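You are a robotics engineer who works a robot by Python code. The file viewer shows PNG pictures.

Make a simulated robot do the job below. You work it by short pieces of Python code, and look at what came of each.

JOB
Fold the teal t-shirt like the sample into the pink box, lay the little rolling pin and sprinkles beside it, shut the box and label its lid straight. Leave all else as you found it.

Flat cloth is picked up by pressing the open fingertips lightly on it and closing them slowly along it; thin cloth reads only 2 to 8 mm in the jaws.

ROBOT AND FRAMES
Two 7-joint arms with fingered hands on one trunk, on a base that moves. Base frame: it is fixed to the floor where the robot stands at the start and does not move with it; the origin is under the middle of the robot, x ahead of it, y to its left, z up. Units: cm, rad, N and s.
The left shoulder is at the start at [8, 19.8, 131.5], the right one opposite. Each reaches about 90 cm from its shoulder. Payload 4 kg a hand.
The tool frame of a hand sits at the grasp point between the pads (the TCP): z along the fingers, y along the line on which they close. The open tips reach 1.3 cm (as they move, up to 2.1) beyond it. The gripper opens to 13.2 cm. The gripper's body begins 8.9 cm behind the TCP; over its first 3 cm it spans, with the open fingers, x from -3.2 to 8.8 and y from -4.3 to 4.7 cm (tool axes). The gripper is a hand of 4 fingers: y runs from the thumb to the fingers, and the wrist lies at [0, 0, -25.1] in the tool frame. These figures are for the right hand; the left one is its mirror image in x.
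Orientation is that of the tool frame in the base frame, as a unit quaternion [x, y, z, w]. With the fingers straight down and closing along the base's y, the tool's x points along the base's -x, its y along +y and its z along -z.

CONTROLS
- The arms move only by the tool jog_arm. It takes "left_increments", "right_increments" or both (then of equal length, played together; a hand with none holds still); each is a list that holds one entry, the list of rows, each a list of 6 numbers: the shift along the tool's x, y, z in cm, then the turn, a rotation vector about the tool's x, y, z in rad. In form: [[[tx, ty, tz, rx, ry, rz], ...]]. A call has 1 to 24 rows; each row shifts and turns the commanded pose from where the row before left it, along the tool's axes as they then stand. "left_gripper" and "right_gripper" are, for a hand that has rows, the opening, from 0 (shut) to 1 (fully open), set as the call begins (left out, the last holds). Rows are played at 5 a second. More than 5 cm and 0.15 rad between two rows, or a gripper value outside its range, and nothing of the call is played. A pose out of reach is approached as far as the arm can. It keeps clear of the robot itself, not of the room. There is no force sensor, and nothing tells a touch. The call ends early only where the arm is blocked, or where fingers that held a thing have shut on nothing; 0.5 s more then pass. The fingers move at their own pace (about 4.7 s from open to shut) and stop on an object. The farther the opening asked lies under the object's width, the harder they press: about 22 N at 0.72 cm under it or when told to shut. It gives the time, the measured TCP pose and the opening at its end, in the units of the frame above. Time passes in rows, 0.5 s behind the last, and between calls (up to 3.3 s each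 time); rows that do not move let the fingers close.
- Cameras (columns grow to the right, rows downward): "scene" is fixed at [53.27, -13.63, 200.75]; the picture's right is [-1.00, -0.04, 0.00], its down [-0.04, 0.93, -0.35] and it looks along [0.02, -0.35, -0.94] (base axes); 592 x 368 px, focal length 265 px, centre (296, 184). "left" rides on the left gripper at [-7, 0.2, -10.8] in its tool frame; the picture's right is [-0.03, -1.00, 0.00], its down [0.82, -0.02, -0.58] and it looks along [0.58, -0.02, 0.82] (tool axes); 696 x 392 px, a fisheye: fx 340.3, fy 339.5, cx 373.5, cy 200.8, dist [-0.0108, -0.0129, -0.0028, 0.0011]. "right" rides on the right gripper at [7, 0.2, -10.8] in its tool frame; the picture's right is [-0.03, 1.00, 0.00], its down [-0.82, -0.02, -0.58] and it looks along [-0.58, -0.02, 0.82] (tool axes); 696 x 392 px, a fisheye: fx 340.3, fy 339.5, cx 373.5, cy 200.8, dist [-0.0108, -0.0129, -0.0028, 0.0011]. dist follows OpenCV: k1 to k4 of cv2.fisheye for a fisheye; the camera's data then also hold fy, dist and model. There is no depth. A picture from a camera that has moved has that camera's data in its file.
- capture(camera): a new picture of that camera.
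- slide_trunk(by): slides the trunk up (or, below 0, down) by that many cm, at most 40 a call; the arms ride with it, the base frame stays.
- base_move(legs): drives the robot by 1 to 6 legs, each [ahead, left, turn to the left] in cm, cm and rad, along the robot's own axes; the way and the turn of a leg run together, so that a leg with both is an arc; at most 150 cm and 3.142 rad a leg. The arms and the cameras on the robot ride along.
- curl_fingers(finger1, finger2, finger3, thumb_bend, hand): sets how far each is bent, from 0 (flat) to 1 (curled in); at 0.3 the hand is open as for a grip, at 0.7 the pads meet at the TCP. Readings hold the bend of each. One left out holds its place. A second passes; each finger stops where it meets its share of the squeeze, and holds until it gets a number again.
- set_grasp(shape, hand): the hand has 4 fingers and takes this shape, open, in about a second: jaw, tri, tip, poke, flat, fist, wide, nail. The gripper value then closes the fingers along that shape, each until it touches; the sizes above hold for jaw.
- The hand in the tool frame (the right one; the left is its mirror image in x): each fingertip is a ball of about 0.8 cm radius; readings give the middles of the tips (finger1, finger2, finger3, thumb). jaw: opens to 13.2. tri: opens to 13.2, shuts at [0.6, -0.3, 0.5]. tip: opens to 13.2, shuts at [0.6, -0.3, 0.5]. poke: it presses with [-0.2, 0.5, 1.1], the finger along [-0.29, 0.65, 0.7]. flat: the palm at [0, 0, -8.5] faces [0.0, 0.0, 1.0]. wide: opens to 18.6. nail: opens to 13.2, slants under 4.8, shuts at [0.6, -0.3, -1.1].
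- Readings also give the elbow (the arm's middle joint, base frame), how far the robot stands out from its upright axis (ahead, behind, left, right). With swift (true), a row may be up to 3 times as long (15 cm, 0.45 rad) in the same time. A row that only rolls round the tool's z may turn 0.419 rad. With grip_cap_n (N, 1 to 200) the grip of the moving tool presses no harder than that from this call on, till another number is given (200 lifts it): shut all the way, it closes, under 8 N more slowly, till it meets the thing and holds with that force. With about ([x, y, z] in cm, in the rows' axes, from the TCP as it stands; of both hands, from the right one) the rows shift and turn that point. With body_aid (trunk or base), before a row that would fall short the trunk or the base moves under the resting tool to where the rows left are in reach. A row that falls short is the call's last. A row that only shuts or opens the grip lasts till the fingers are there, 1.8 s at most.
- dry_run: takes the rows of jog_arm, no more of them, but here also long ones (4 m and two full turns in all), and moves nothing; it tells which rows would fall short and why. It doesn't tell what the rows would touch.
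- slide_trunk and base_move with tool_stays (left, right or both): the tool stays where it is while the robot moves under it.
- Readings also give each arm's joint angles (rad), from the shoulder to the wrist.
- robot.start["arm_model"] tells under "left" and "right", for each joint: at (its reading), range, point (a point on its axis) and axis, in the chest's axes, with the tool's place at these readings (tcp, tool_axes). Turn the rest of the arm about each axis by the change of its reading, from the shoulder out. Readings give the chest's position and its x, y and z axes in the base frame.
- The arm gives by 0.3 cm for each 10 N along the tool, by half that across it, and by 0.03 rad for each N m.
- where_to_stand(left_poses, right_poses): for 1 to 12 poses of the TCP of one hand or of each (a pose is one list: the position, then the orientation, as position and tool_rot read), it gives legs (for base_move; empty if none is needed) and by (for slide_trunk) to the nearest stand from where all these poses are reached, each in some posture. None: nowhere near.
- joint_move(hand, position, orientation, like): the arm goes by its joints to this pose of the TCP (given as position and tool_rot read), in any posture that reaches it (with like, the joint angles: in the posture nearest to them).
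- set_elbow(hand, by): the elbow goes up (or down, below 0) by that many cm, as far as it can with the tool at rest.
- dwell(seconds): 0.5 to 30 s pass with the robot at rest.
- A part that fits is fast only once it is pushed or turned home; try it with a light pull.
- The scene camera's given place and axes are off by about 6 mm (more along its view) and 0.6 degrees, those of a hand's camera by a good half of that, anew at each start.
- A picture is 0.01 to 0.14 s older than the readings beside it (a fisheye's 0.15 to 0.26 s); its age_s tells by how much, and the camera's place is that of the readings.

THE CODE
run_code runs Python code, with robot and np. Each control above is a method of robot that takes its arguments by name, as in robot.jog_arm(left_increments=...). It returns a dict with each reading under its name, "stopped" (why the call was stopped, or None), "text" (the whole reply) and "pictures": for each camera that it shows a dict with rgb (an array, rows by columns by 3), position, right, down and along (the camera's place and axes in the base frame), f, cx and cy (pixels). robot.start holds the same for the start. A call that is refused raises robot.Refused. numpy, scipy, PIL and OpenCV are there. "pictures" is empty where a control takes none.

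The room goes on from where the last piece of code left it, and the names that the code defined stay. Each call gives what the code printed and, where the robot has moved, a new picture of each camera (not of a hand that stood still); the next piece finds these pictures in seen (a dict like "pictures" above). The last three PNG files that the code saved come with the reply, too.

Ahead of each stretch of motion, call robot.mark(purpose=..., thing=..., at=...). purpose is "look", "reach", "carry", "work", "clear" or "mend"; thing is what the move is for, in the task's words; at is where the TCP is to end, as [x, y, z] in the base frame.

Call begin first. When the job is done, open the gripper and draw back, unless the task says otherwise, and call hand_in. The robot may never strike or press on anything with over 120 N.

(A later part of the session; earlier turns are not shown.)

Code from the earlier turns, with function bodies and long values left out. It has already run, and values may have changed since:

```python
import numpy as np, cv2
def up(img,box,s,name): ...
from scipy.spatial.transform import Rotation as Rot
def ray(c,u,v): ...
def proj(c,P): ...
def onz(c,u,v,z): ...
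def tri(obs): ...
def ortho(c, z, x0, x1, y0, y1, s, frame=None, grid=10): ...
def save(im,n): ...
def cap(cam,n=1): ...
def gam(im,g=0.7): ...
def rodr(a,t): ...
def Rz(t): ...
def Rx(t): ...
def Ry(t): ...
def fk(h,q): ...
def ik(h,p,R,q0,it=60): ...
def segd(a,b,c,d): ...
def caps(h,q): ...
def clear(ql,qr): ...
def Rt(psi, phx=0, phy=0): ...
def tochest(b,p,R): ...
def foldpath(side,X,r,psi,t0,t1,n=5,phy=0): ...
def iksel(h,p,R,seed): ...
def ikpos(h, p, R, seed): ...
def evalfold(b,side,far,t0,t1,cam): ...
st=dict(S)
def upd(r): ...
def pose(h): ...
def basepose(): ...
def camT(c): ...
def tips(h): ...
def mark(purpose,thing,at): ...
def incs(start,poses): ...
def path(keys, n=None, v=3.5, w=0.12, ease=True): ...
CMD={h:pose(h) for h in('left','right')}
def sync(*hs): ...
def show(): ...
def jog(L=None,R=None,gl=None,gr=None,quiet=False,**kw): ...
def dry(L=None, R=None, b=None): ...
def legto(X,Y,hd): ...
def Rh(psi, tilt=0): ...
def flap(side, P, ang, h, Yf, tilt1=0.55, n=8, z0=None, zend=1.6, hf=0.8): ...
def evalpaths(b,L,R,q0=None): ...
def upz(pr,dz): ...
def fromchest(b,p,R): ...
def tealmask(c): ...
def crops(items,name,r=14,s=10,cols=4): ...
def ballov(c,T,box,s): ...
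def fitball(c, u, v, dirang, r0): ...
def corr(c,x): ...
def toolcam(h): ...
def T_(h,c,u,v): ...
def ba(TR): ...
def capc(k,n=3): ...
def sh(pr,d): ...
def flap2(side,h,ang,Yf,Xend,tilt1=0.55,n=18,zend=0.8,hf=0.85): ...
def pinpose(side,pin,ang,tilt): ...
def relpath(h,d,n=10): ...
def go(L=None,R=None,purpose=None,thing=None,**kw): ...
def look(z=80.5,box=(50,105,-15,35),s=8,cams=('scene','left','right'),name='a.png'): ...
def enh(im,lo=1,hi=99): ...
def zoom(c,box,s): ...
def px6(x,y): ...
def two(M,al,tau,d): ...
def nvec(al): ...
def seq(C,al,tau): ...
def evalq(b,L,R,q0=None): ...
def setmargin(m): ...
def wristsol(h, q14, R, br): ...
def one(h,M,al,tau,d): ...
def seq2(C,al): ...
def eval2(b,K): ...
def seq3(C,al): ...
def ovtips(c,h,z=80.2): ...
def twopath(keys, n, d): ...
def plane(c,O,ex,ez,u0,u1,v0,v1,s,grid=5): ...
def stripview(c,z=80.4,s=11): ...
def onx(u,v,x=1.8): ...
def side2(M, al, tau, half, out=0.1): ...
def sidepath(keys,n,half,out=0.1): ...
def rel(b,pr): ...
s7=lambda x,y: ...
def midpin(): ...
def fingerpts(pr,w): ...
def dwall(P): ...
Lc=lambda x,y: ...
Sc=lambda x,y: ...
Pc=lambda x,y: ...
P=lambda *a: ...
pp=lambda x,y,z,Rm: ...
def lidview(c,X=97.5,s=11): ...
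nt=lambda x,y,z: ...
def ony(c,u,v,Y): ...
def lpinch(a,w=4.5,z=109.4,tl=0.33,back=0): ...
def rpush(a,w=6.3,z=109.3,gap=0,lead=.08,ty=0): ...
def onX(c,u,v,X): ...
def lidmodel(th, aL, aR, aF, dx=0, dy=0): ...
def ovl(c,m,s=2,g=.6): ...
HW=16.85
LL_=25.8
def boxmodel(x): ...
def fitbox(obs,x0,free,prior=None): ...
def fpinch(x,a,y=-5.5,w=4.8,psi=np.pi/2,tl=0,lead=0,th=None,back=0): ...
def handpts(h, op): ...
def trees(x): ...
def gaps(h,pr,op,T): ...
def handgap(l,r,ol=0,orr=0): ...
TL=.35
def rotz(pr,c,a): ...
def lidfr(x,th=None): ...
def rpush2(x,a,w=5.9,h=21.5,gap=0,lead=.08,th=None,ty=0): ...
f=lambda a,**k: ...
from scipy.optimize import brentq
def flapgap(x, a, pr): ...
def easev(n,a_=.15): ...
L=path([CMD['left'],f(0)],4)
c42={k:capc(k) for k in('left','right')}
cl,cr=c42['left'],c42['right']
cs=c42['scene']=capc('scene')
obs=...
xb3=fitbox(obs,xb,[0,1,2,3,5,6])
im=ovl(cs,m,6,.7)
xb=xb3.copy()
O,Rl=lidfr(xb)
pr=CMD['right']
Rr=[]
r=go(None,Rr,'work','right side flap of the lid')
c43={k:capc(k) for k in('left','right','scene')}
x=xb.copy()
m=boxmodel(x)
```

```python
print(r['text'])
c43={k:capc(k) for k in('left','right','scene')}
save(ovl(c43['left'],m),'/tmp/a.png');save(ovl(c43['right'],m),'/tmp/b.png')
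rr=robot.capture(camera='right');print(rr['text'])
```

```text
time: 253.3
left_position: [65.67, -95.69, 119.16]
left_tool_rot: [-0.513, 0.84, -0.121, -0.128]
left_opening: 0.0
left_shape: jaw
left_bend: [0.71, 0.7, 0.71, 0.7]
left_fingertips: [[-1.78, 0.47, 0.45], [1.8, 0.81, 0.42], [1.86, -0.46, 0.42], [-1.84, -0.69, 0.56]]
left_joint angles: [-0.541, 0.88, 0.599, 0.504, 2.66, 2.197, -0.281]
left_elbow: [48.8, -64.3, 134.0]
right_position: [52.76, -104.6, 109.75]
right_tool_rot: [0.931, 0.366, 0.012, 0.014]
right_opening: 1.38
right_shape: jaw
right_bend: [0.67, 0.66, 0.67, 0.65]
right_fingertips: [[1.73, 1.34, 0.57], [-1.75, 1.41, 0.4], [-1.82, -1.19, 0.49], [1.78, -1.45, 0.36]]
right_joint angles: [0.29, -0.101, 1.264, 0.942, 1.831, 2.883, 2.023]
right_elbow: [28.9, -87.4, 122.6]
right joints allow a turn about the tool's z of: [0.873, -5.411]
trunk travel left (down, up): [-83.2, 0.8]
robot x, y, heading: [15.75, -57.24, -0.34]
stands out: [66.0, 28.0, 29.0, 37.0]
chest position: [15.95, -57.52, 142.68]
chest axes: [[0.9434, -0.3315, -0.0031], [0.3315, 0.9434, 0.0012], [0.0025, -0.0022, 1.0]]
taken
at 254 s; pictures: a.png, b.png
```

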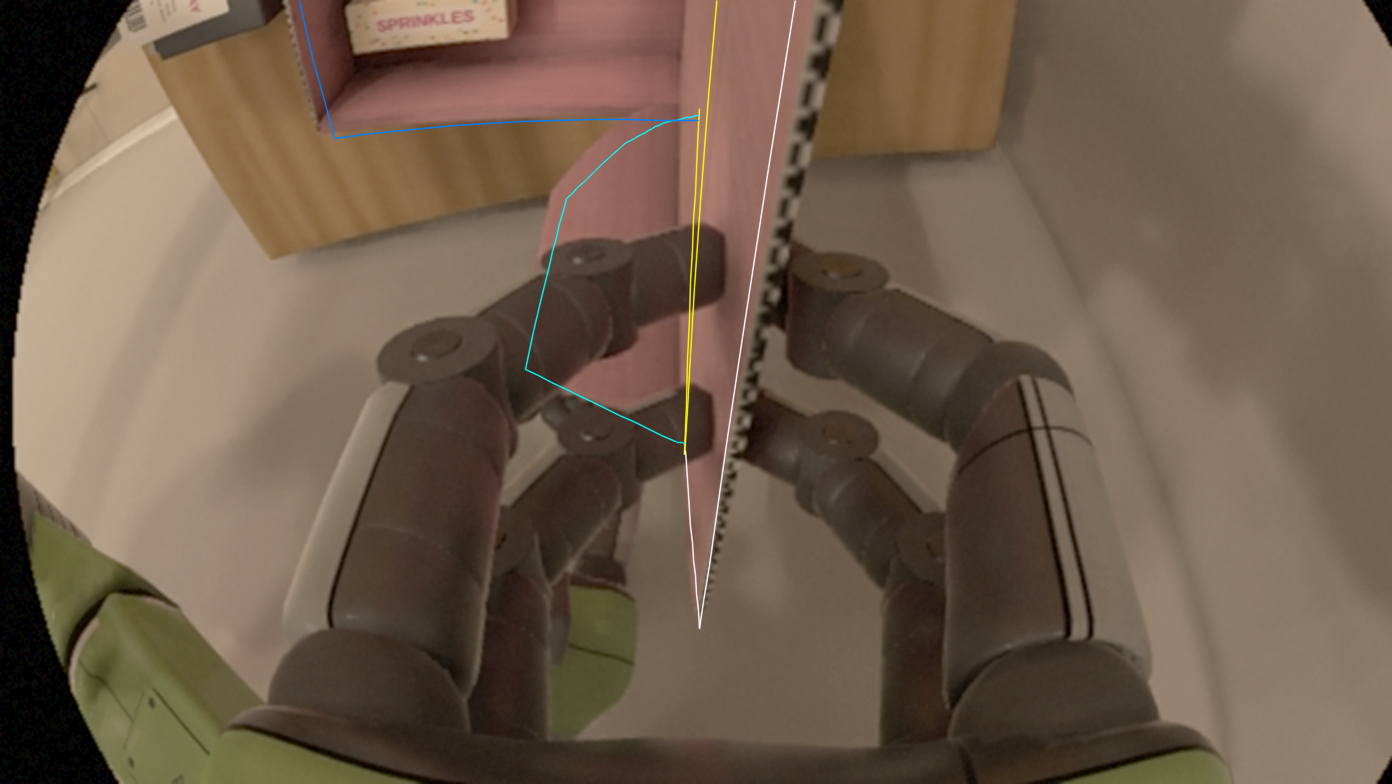

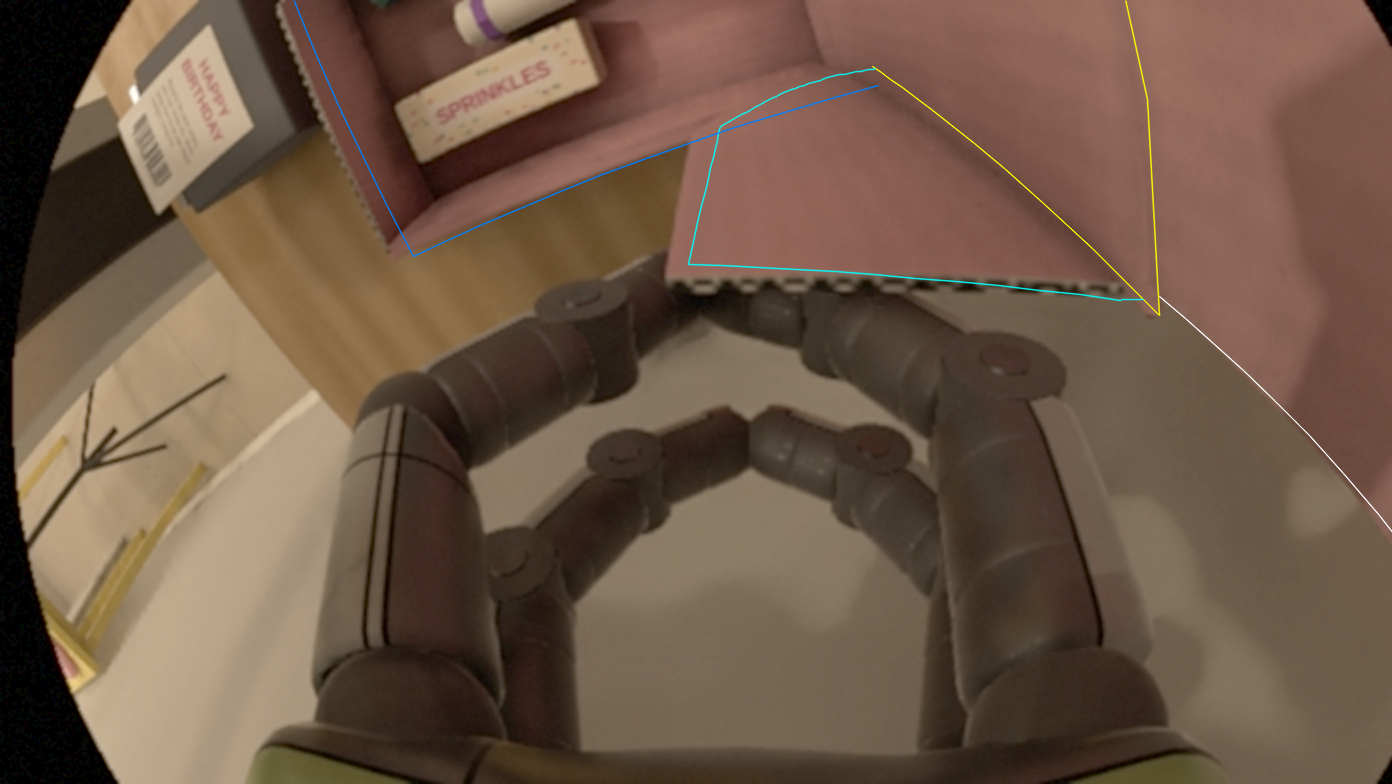

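```python
cl,cr,cs=c43['left'],c43['right'],c43['scene']
obs=[(cl,'rim',2,320/2,131/2),(cl,'rim',(1,2),291/2,15/2),(cl,'rim',(2,3),560/2,116/2),(cl,'F',(1,2),820/2,50/2),(cl,'F',(1,2),748/2,400/2),(cl,'F',(1,2),708/2,590/2),(cl,'R',3,551/2,192/2),(cl,'lid',(2,3),680/2,160/2),
(cr,'rim',2,394/2,256/2),(cr,'rim',(1,2),285/2,20/2),(cr,'rim',(2,3),600/2,176/2),(cr,'lid',2,1152/2,315/2),(cr,'R',4,667/2,282/2),(cr,'R',3,692/2,130/2),(cr,'F',(2,3),1300/2,440/2)]
x=xb.copy();x[5]=1.7
xb4=fitbox(obs,x,[0,1,2,3,5,6])
m=boxmodel(xb4);save(ovl(cl,m),'/tmp/a.png');save(ovl(cr,m),'/tmp/b.png')
im=ovl(cs,m,6,.7);save(im[200:1300,1200:2400],'/tmp/c.png')
print(np.array(m['rim']).round(1))
```

```text
fit [ 9.5013e+01 -6.3370e+01 -2.0200e-01  4.0000e-03  1.0290e+00  1.7570e+00
 -7.7000e-02  0.0000e+00] res [-0.7  1.3 -1.2 -0.8  0.2 -0.6 -0.6 -0.3  4.7  0.3 -0.5  0.1  0.5  3.2
 -2.2  1.5  0.6 -2.6  2.4  2.5 -1.5]
[[ 98.6 -45.8  88. ]
 [ 73.  -40.6  88. ]
 [ 65.9 -75.7  88. ]
 [ 91.4 -80.9  88. ]]
at 254 s; pictures: a.png, b.png, c.png
```

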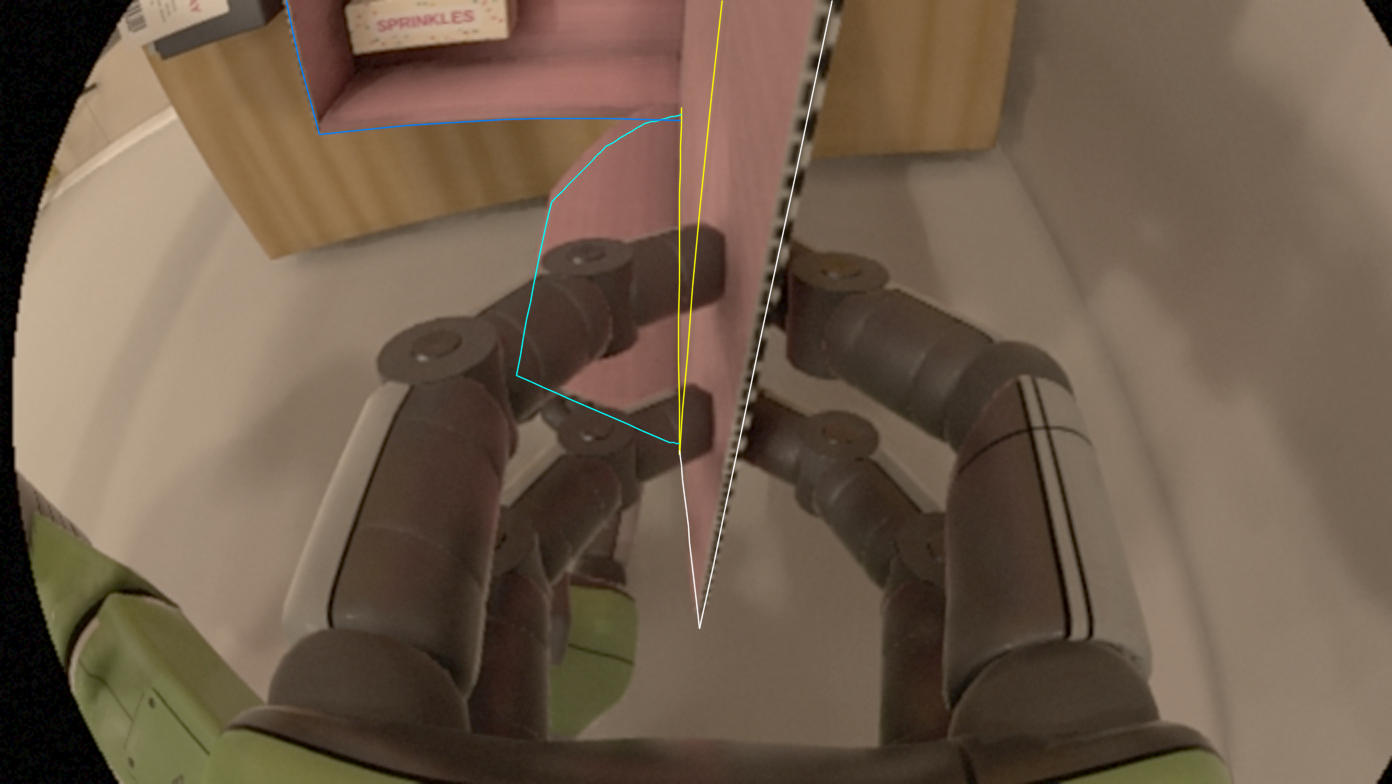

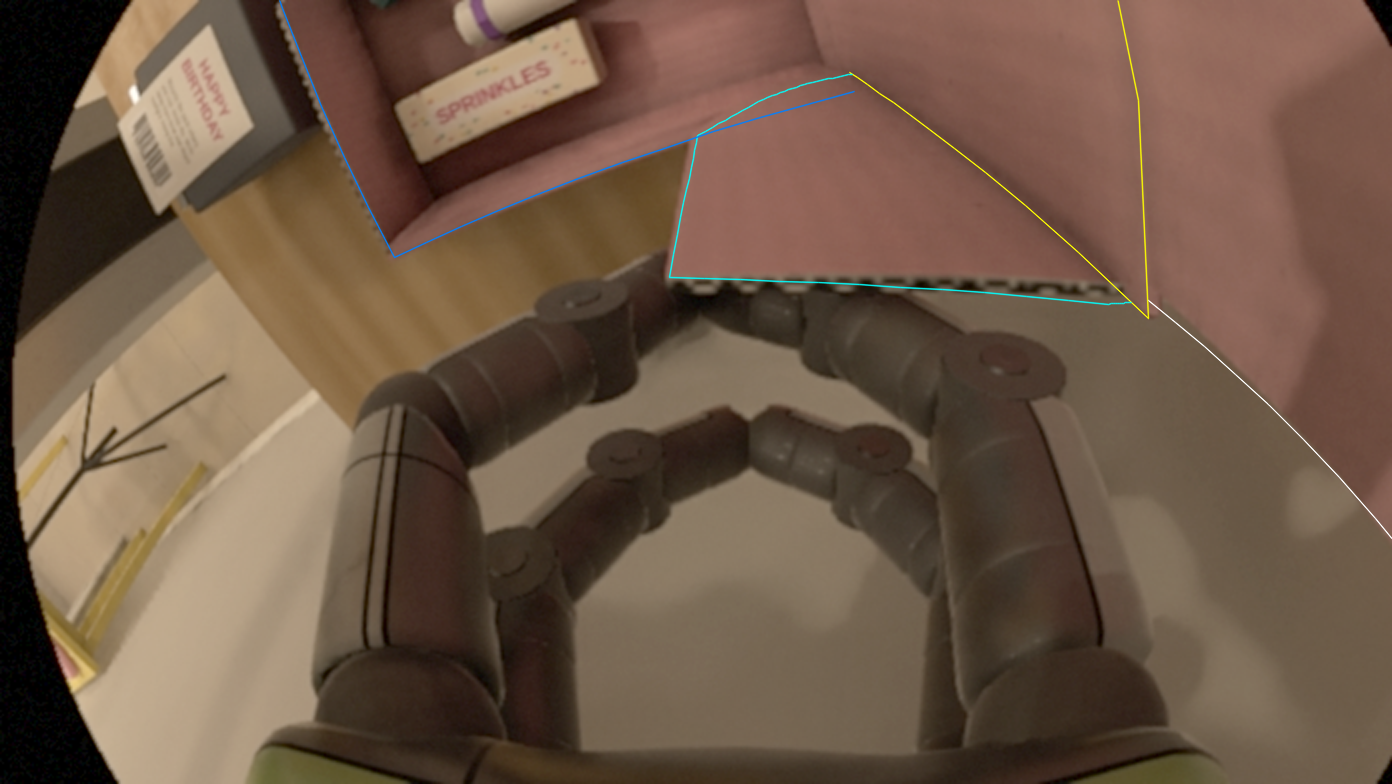

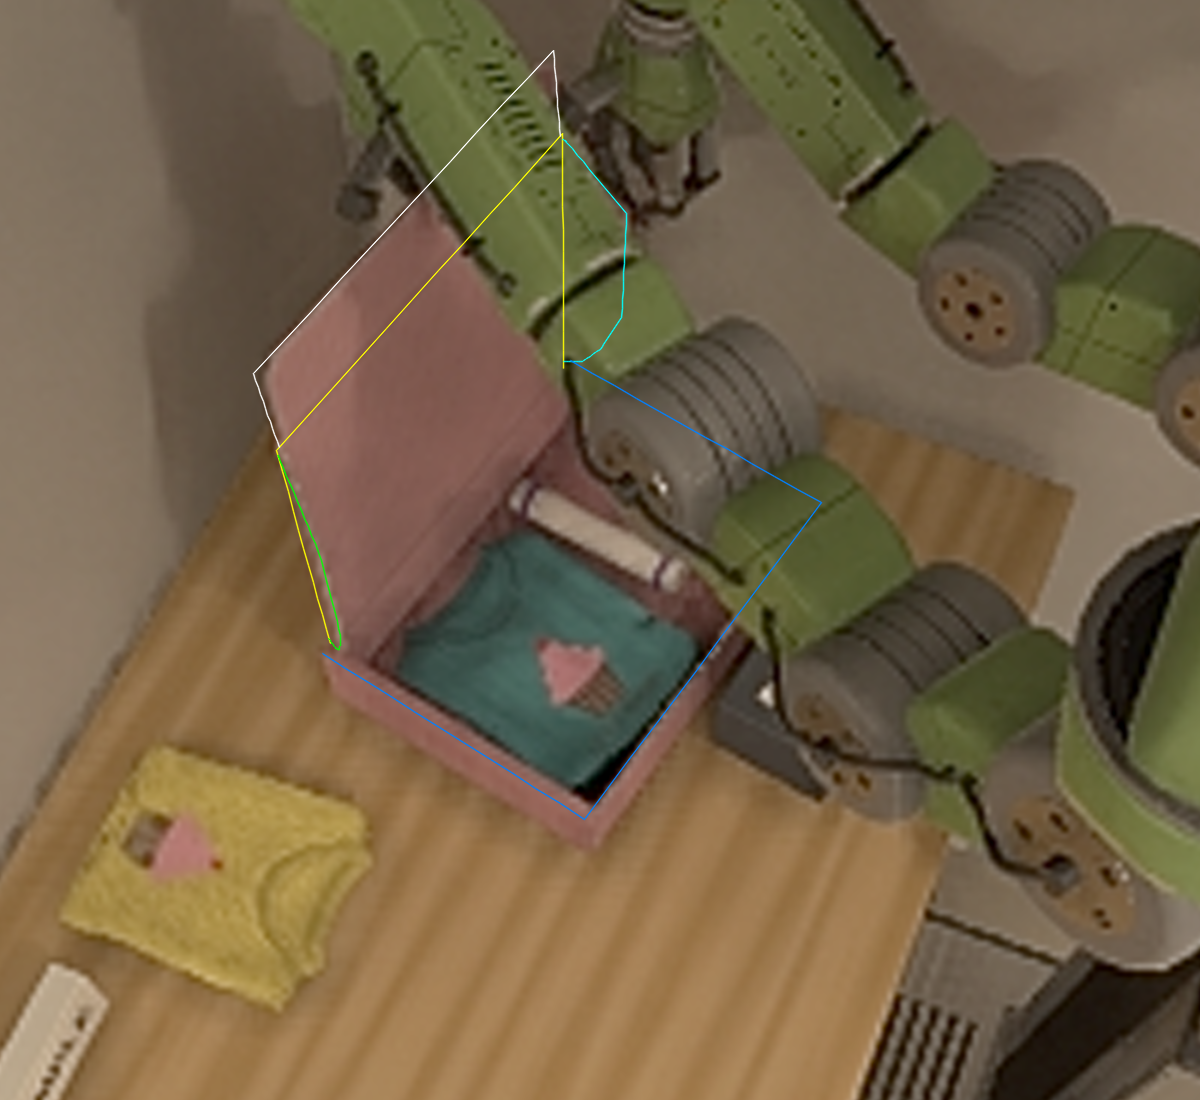

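```python
xb=xb4.copy()
ks=[CMD['right']]+[rpush2(xb,a,w=5.9,gap=g,lead=ld,h=21.4) for a,g,ld in[(1.45,.1,.06),(1.1,.3,.05),(.8,.7,.05)]]
Rr=path(ks,v=3,w=.17)
print(len(Rr),[q[0].round(1) for q in Rr])
r=go(None,Rr,'clear','right side flap of the lid',gr=0)
c44={k:capc(k) for k in('left','right','scene')}
x=xb.copy();x[5]=.9;m=boxmodel(x);save(ovl(c44['left'],m),'/tmp/a.png');save(ovl(c44['right'],m),'/tmp/b.png')
```

```text
8 [array([ 85.4, -80.6, 109.8]), array([ 85.4, -81.4, 109.9]), array([ 85.4, -82.4, 110. ]), array([ 85.8, -83.3, 110. ]), array([ 86.5, -84.2, 110. ]), array([ 87.3, -85.1, 110. ]), array([ 88.1, -85.8, 110. ]), array([ 88.5, -86. , 110. ])]
every row is in reach
Traceback (most recent call last):
  File "code116", line 6, in <module>
    r=go(None,Rr,'clear','right side flap of the lid',gr=0)
  File "code29", line 9, in go
    r=jog(L,R,**kw)
  File "code8", line 60, in jog
    r=upd(robot.jog_arm(**a))
          ~~~~~~~~~~~~~^^^^^
Refused: row 3 steps farther than a row can; nothing moved
at 254 s; pictures: scene
```

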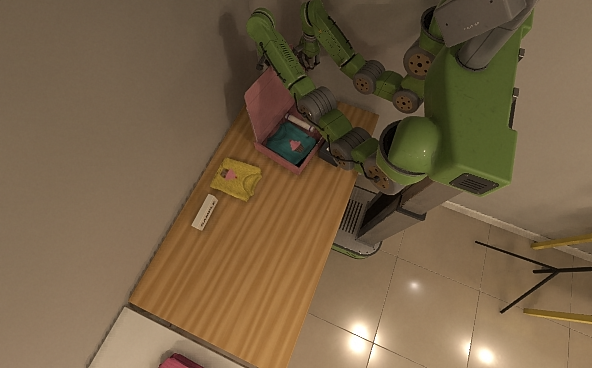

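```python
Rr=path(ks,v=3,w=.145)
r=go(None,Rr,'clear','right side flap of the lid')
c44={k:capc(k) for k in('left','right','scene')}
x=xb.copy();x[5]=.9;m=boxmodel(x);save(ovl(c44['left'],m),'/tmp/a.png');save(ovl(c44['right'],m),'/tmp/b.png')
```

```text
every row is in reach
time: 256.7
left_position: [65.6, -95.76, 119.15]
left_tool_rot: [-0.515, 0.839, -0.121, -0.129]
left_opening: 0.0
left_shape: jaw
left_bend: [0.71, 0.71, 0.71, 0.71]
left_fingertips: [[-1.87, 0.65, 0.41], [1.77, 0.74, 0.41], [1.86, -0.46, 0.42], [-1.9, -0.75, 0.55]]
left_joint angles: [-0.541, 0.876, 0.6, 0.508, 2.66, 2.197, -0.276]
left_elbow: [48.8, -64.3, 134.0]
right_position: [53.68, -111.05, 110.08]
right_tool_rot: [0.645, 0.764, 0.001, -0.001]
right_opening: 0.9
right_shape: jaw
right_bend: [0.74, 0.71, 0.72, 0.66]
right_fingertips: [[1.81, -0.13, 0.19], [-1.83, 0.61, 0.28], [-1.8, -0.49, 0.28], [1.8, -1.19, 0.43]]
right_joint angles: [0.382, 0.14, 1.244, 0.599, 2.063, 2.618, 1.175]
right_elbow: [31.3, -91.4, 126.5]
right joints allow a turn about the tool's z of: [1.92, -4.363]
trunk travel left (down, up): [-83.6, 0.4]
robot x, y, heading: [15.75, -57.24, -0.34]
stands out: [65.0, 28.0, 29.0, 43.0]
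chest position: [15.96, -57.56, 142.68]
chest axes: [[0.9434, -0.3316, -0.0032], [0.3316, 0.9434, 0.0015], [0.0026, -0.0024, 1.0]]
stopped in row 9 (right hand): the held thing left the tool; the commanded pose is now the measured one
left [ 94.32 -67.65 119.15] err [0.04 0.05 0.06] [ 0.001 -0.001 -0.011] open 0.0 q [-0.54  0.88  0.6   0.51  2.66  2.2  -0.28]
right [ 88.33 -86.09 110.08] err [-0.16 -0.06  0.09] [ 0.003  0.005 -0.002] open 0.9 q [0.38 0.14 1.24 0.6  2.06 2.62 1.18]
t 256.7 base [ 3.4330e+01 -4.8440e+01  1.0000e-02  1.4268e+02] stopped stopped in row 9 (right hand): the held thing left the tool; the commanded pose is now the measured one
SHORT
at 258 s; pictures: scene, right, a.png, b.png
```

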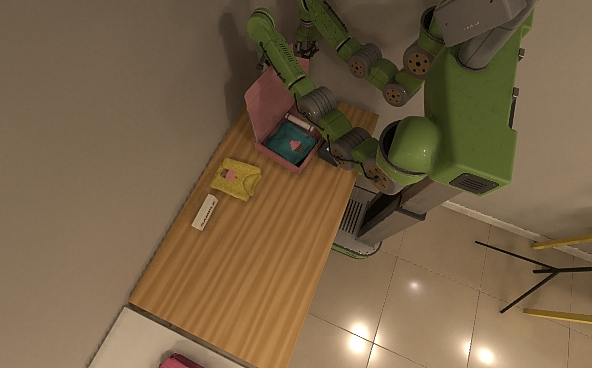

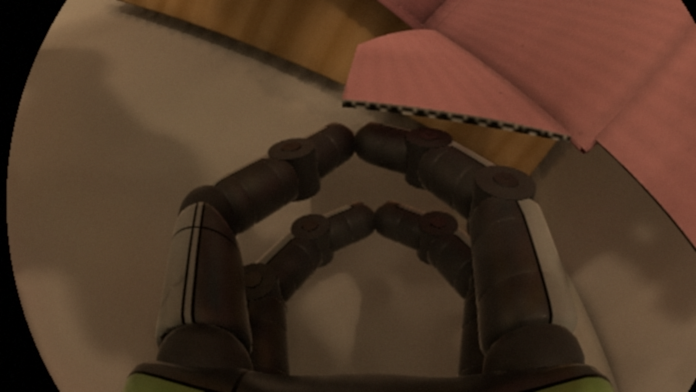

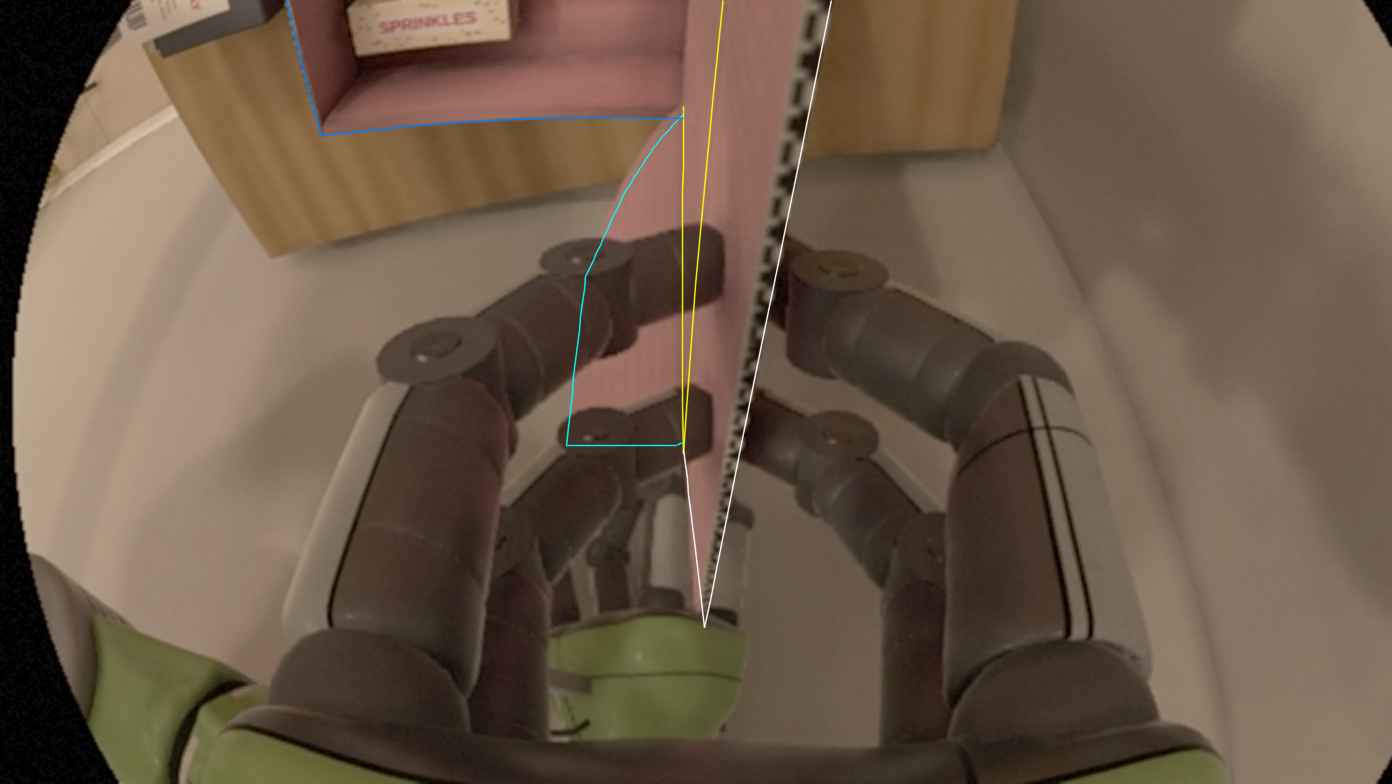

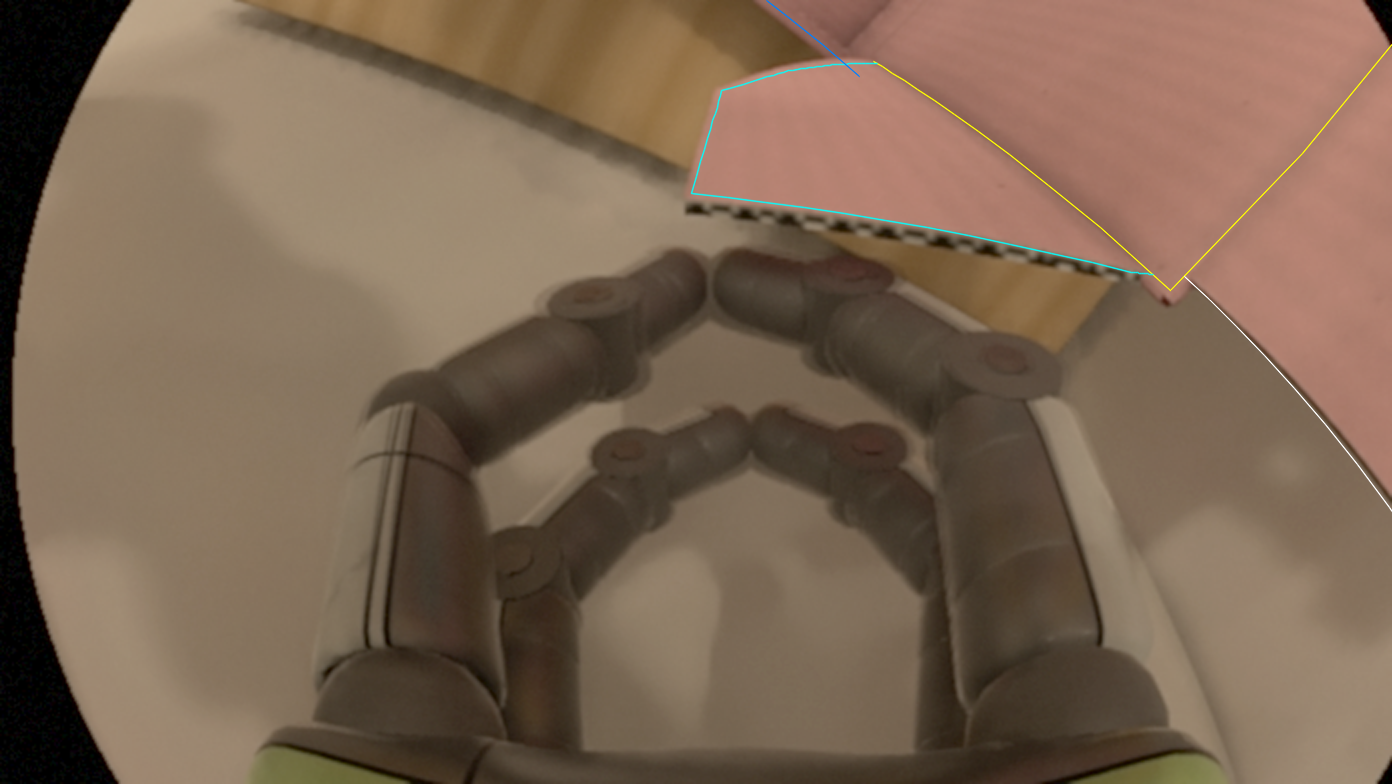

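```python
xb[5]=.89
O,Rl=lidfr(xb);pr=CMD['left'];v=Rl.T@(pr[0]+pr[1][:,2]*.5-O);print(v.round(2))
YP=v[1];WP=v[2]-LL_;print(YP,WP)
def fp2(x,a,lead=0,th=None,back=0,w=None,tl=None):
    O,Rl=lidfr(x,th);Rf=Rl@Ry(-a);p=O+Rl@P(0,YP,LL_)+Rf@P(0,0,WP if w is None else w)
    R=Rf@Rt(np.pi/2,TL if tl is None else tl,0);ax=R[:,0]*np.sign(R[:,0]@(-Rf[:,1]));R=Rot.from_rotvec(ax*lead).as_matrix()@R
    return (p-R[:,2]*(.5+back),R)
print(Rot.from_matrix(pr[1]@fp2(xb,0)[1].T).as_rotvec().round(3),(pr[0]-fp2(xb,0)[0]).round(2))
ks=[CMD['left']]+[fp2(xb,a,lead=ld) for a,ld in[(.1,.25),(.35,.4),(.7,.35),(1.05,.2),(1.4,.05),(1.75,-.13),(2.0,-.27),(2.2,-.38)]]
L=path(ks,v=3,w=.14);print(len(L))
r=dry(L)
q=np.array(st['left_joint angles'])
for l in L[::2]+[L[-1]]:
    q,e=ik('left',*tochest(basepose(),*l),q,40);print(l[0].round(1),l[1][:,2].round(2),q.round(2),round(e,2),handgap(l,CMD['right']))
for a in(.5,1,1.3,1.6,2.2):
    x=xb.copy();x[6]=a;print(a,gaps('right',CMD['right'],0,trees(x)))
x=xb.copy();x[6]=2.2;print(gaps('left',L[-1],0,trees(x)))
```

```text
[ 0.35 -4.5  30.58]
-4.497304908262186 4.780106894455372
[-0.009 -0.066  0.093] [ 0.3  -0.07  0.  ]
17
every row is in reach
[ 94.3 -67.6 119.1] [ 0.05 -0.35 -0.94] [-0.54  0.88  0.59  0.52  2.67  2.17 -0.27] 0.01 9.9
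[ 93.7 -67.5 119.1] [ 0.19 -0.38 -0.91] [-0.57  0.64  0.75  0.7   2.64  2.12 -0.25] 0.02 9.8
[ 92.8 -67.4 119. ] [ 0.42 -0.42 -0.81] [-0.62  0.34  0.87  1.    2.63  1.92 -0.16] 0.0 9.7
[ 91.9 -67.2 118.6] [ 0.62 -0.45 -0.65] [-0.68  0.1   0.86  1.26  2.63  1.61 -0.02] 0.0 9.8
[ 90.6 -66.9 117.7] [ 0.75 -0.48 -0.44] [-0.73 -0.09  0.78  1.46  2.64  1.23  0.1 ] 0.0 10.0
[ 89.3 -66.6 116. ] [ 0.83 -0.51 -0.23] [-0.77 -0.19  0.64  1.55  2.62  0.8   0.23] 0.0 9.8
[ 89.  -66.5 113.7] [ 0.85 -0.52 -0.02] [-0.78 -0.15  0.41  1.54  2.29  0.38  0.62] 0.0 10.1
[ 89.4 -66.7 111.6] [ 0.85 -0.51  0.16] [-0.78  0.14 -0.16  1.65  1.11  0.29  1.7 ] 0.01 10.9
[ 89.8 -66.7 111. ] [ 0.84 -0.5   0.22] [-0.78  0.19 -0.21  1.58  0.69  0.37  2.03] 0.0 11.3
[ 89.8 -66.7 111. ] [ 0.84 -0.5   0.22] [-0.78  0.19 -0.21  1.58  0.69  0.37  2.03] 0.0 11.3
0.5 {'lid': 1.4, 'L': 34.5, 'R': 1.0, 'F': 1.6}
1 {'lid': 1.4, 'L': 34.5, 'R': 1.0, 'F': 1.6}
1.3 {'lid': 1.4, 'L': 34.5, 'R': 1.0, 'F': 1.7}
1.6 {'lid': 1.4, 'L': 34.5, 'R': 1.0, 'F': 1.7}
2.2 {'lid': 1.4, 'L': 34.5, 'R': 1.0, 'F': 1.7}
{'lid': 1.6, 'L': 13.9, 'R': 10.4, 'F': -0.2}
at 260 s; pictures: scene
```

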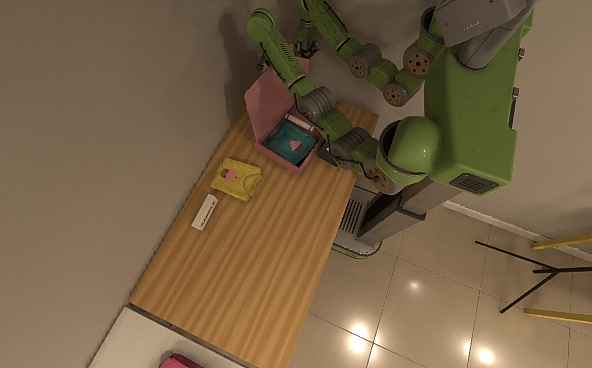

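```python
ks=[CMD['left']]+[fp2(xb,a,lead=ld) for a,ld in[(.1,.25),(.35,.4),(.7,.33),(1.05,.13),(1.4,-.08),(1.75,-.28),(2.0,-.43),(2.2,-.55)]]
LF=path(ks,18,v=1.0,w=.14)
print([round(float(Rot.from_matrix(LF[i][1]@LF[i+1][1].T).magnitude()),3) for i in range(17)]);print(np.array([l[0] for l in LF]).round(1))
r=dry(LF)
mark('work','front flap of the lid',LF[-1][0])
r=jog(LF[:9],None)
c45={k:capc(k) for k in('left','right','scene')}
x=xb.copy();x[6]=.8;m=boxmodel(x);save(ovl(c45['left'],m),'/tmp/a.png');save(ovl(c45['right'],m),'/tmp/b.png')
```

```text
[0.057, 0.096, 0.131, 0.138, 0.138, 0.137, 0.138, 0.125, 0.1, 0.098, 0.096, 0.099, 0.1, 0.091, 0.067, 0.04, 0.013]
[[ 94.3 -67.6 119.1]
 [ 94.1 -67.6 119.1]
 [ 93.7 -67.5 119.1]
 [ 93.3 -67.4 119.1]
 [ 92.9 -67.4 119. ]
 [ 92.4 -67.3 118.8]
 [ 91.9 -67.2 118.6]
 [ 91.1 -67.  118.2]
 [ 90.4 -66.8 117.6]
 [ 89.8 -66.7 116.8]
 [ 89.3 -66.6 115.9]
 [ 89.  -66.6 115. ]
 [ 89.  -66.6 114. ]
 [ 89.  -66.6 113. ]
 [ 89.2 -66.6 112.1]
 [ 89.5 -66.7 111.5]
 [ 89.7 -66.7 111.2]
 [ 89.8 -66.7 111. ]]
every row is in reach
left [ 90.17 -66.82 117.81] err [-0.23  0.03  0.23] [-0.     0.01   0.002] open 0.0 q [-0.73 -0.08  0.75  1.5   2.64  1.27  0.07]
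right [ 88.22 -86.07 110.1 ] err [-0.11  0.02  0.02] [-0.003 -0.001  0.   ] open 1.38 q [0.38 0.15 1.24 0.6  2.06 2.62 1.18]
t 264.7 base [ 3.4330e+01 -4.8440e+01  1.0000e-02  1.4269e+02] stopped None
at 266 s; pictures: scene, left, a.png, b.png
```

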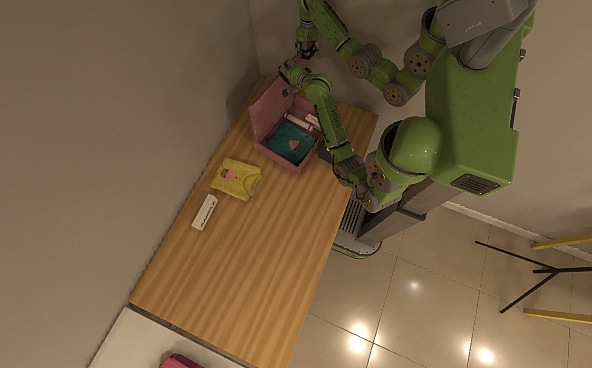

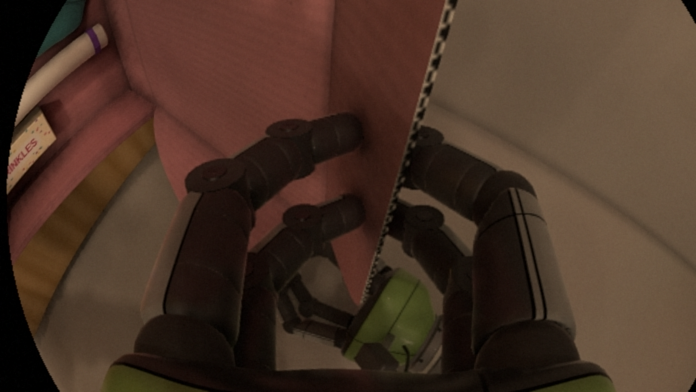

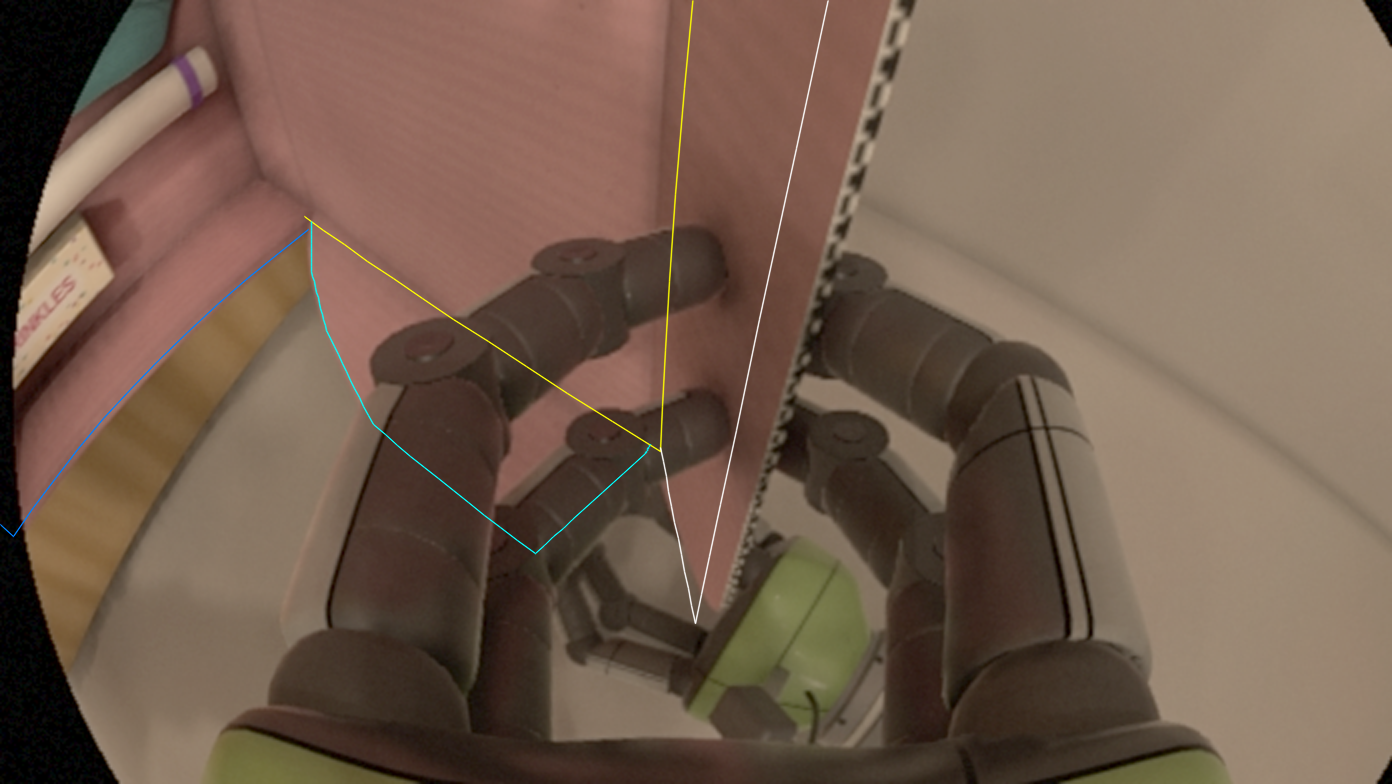

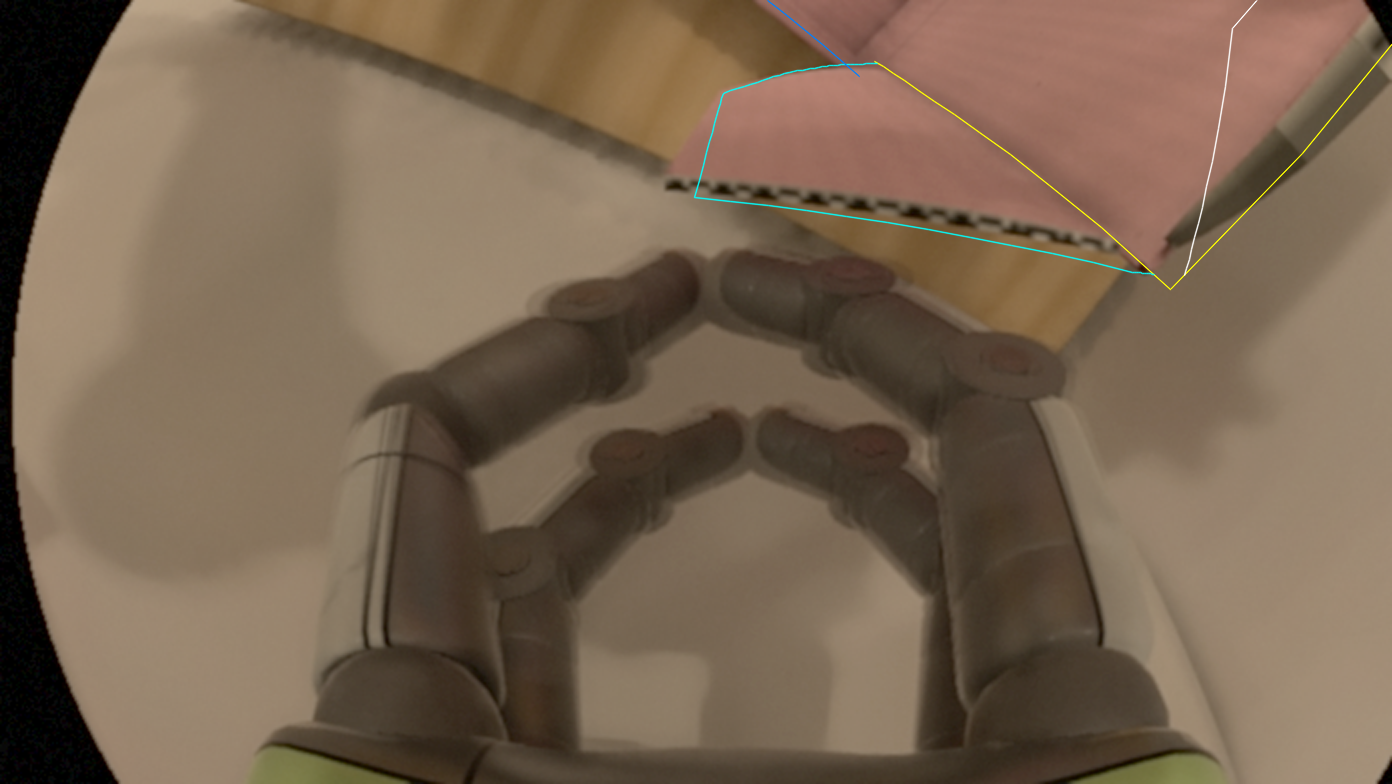

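```python
r=jog(LF[9:],[CMD['right']],gr=0.12)
c46={k:capc(k) for k in('left','right','scene')}
x=xb.copy();x[6]=2.1;m=boxmodel(x);save(ovl(c46['left'],m),'/tmp/a.png');save(ovl(c46['right'],m),'/tmp/b.png')
```

```text
left [ 89.57 -66.71 111.82] err [-0.23  0.03  0.77] [-0.014 -0.011 -0.013] open 0.03 q [-0.8  -0.01  0.14  1.59  1.76  0.33  0.98]
right [ 88.28 -86.05 110.1 ] err [-0.05  0.03  0.02] [-0.003 -0.001  0.   ] open 1.73 q [0.38 0.16 1.25 0.58 2.05 2.63 1.16]
t 271.0 base [ 3.4330e+01 -4.8440e+01  1.0000e-02  1.4193e+02] stopped None
at 271 s; pictures: scene, right, left, a.png, b.png
```

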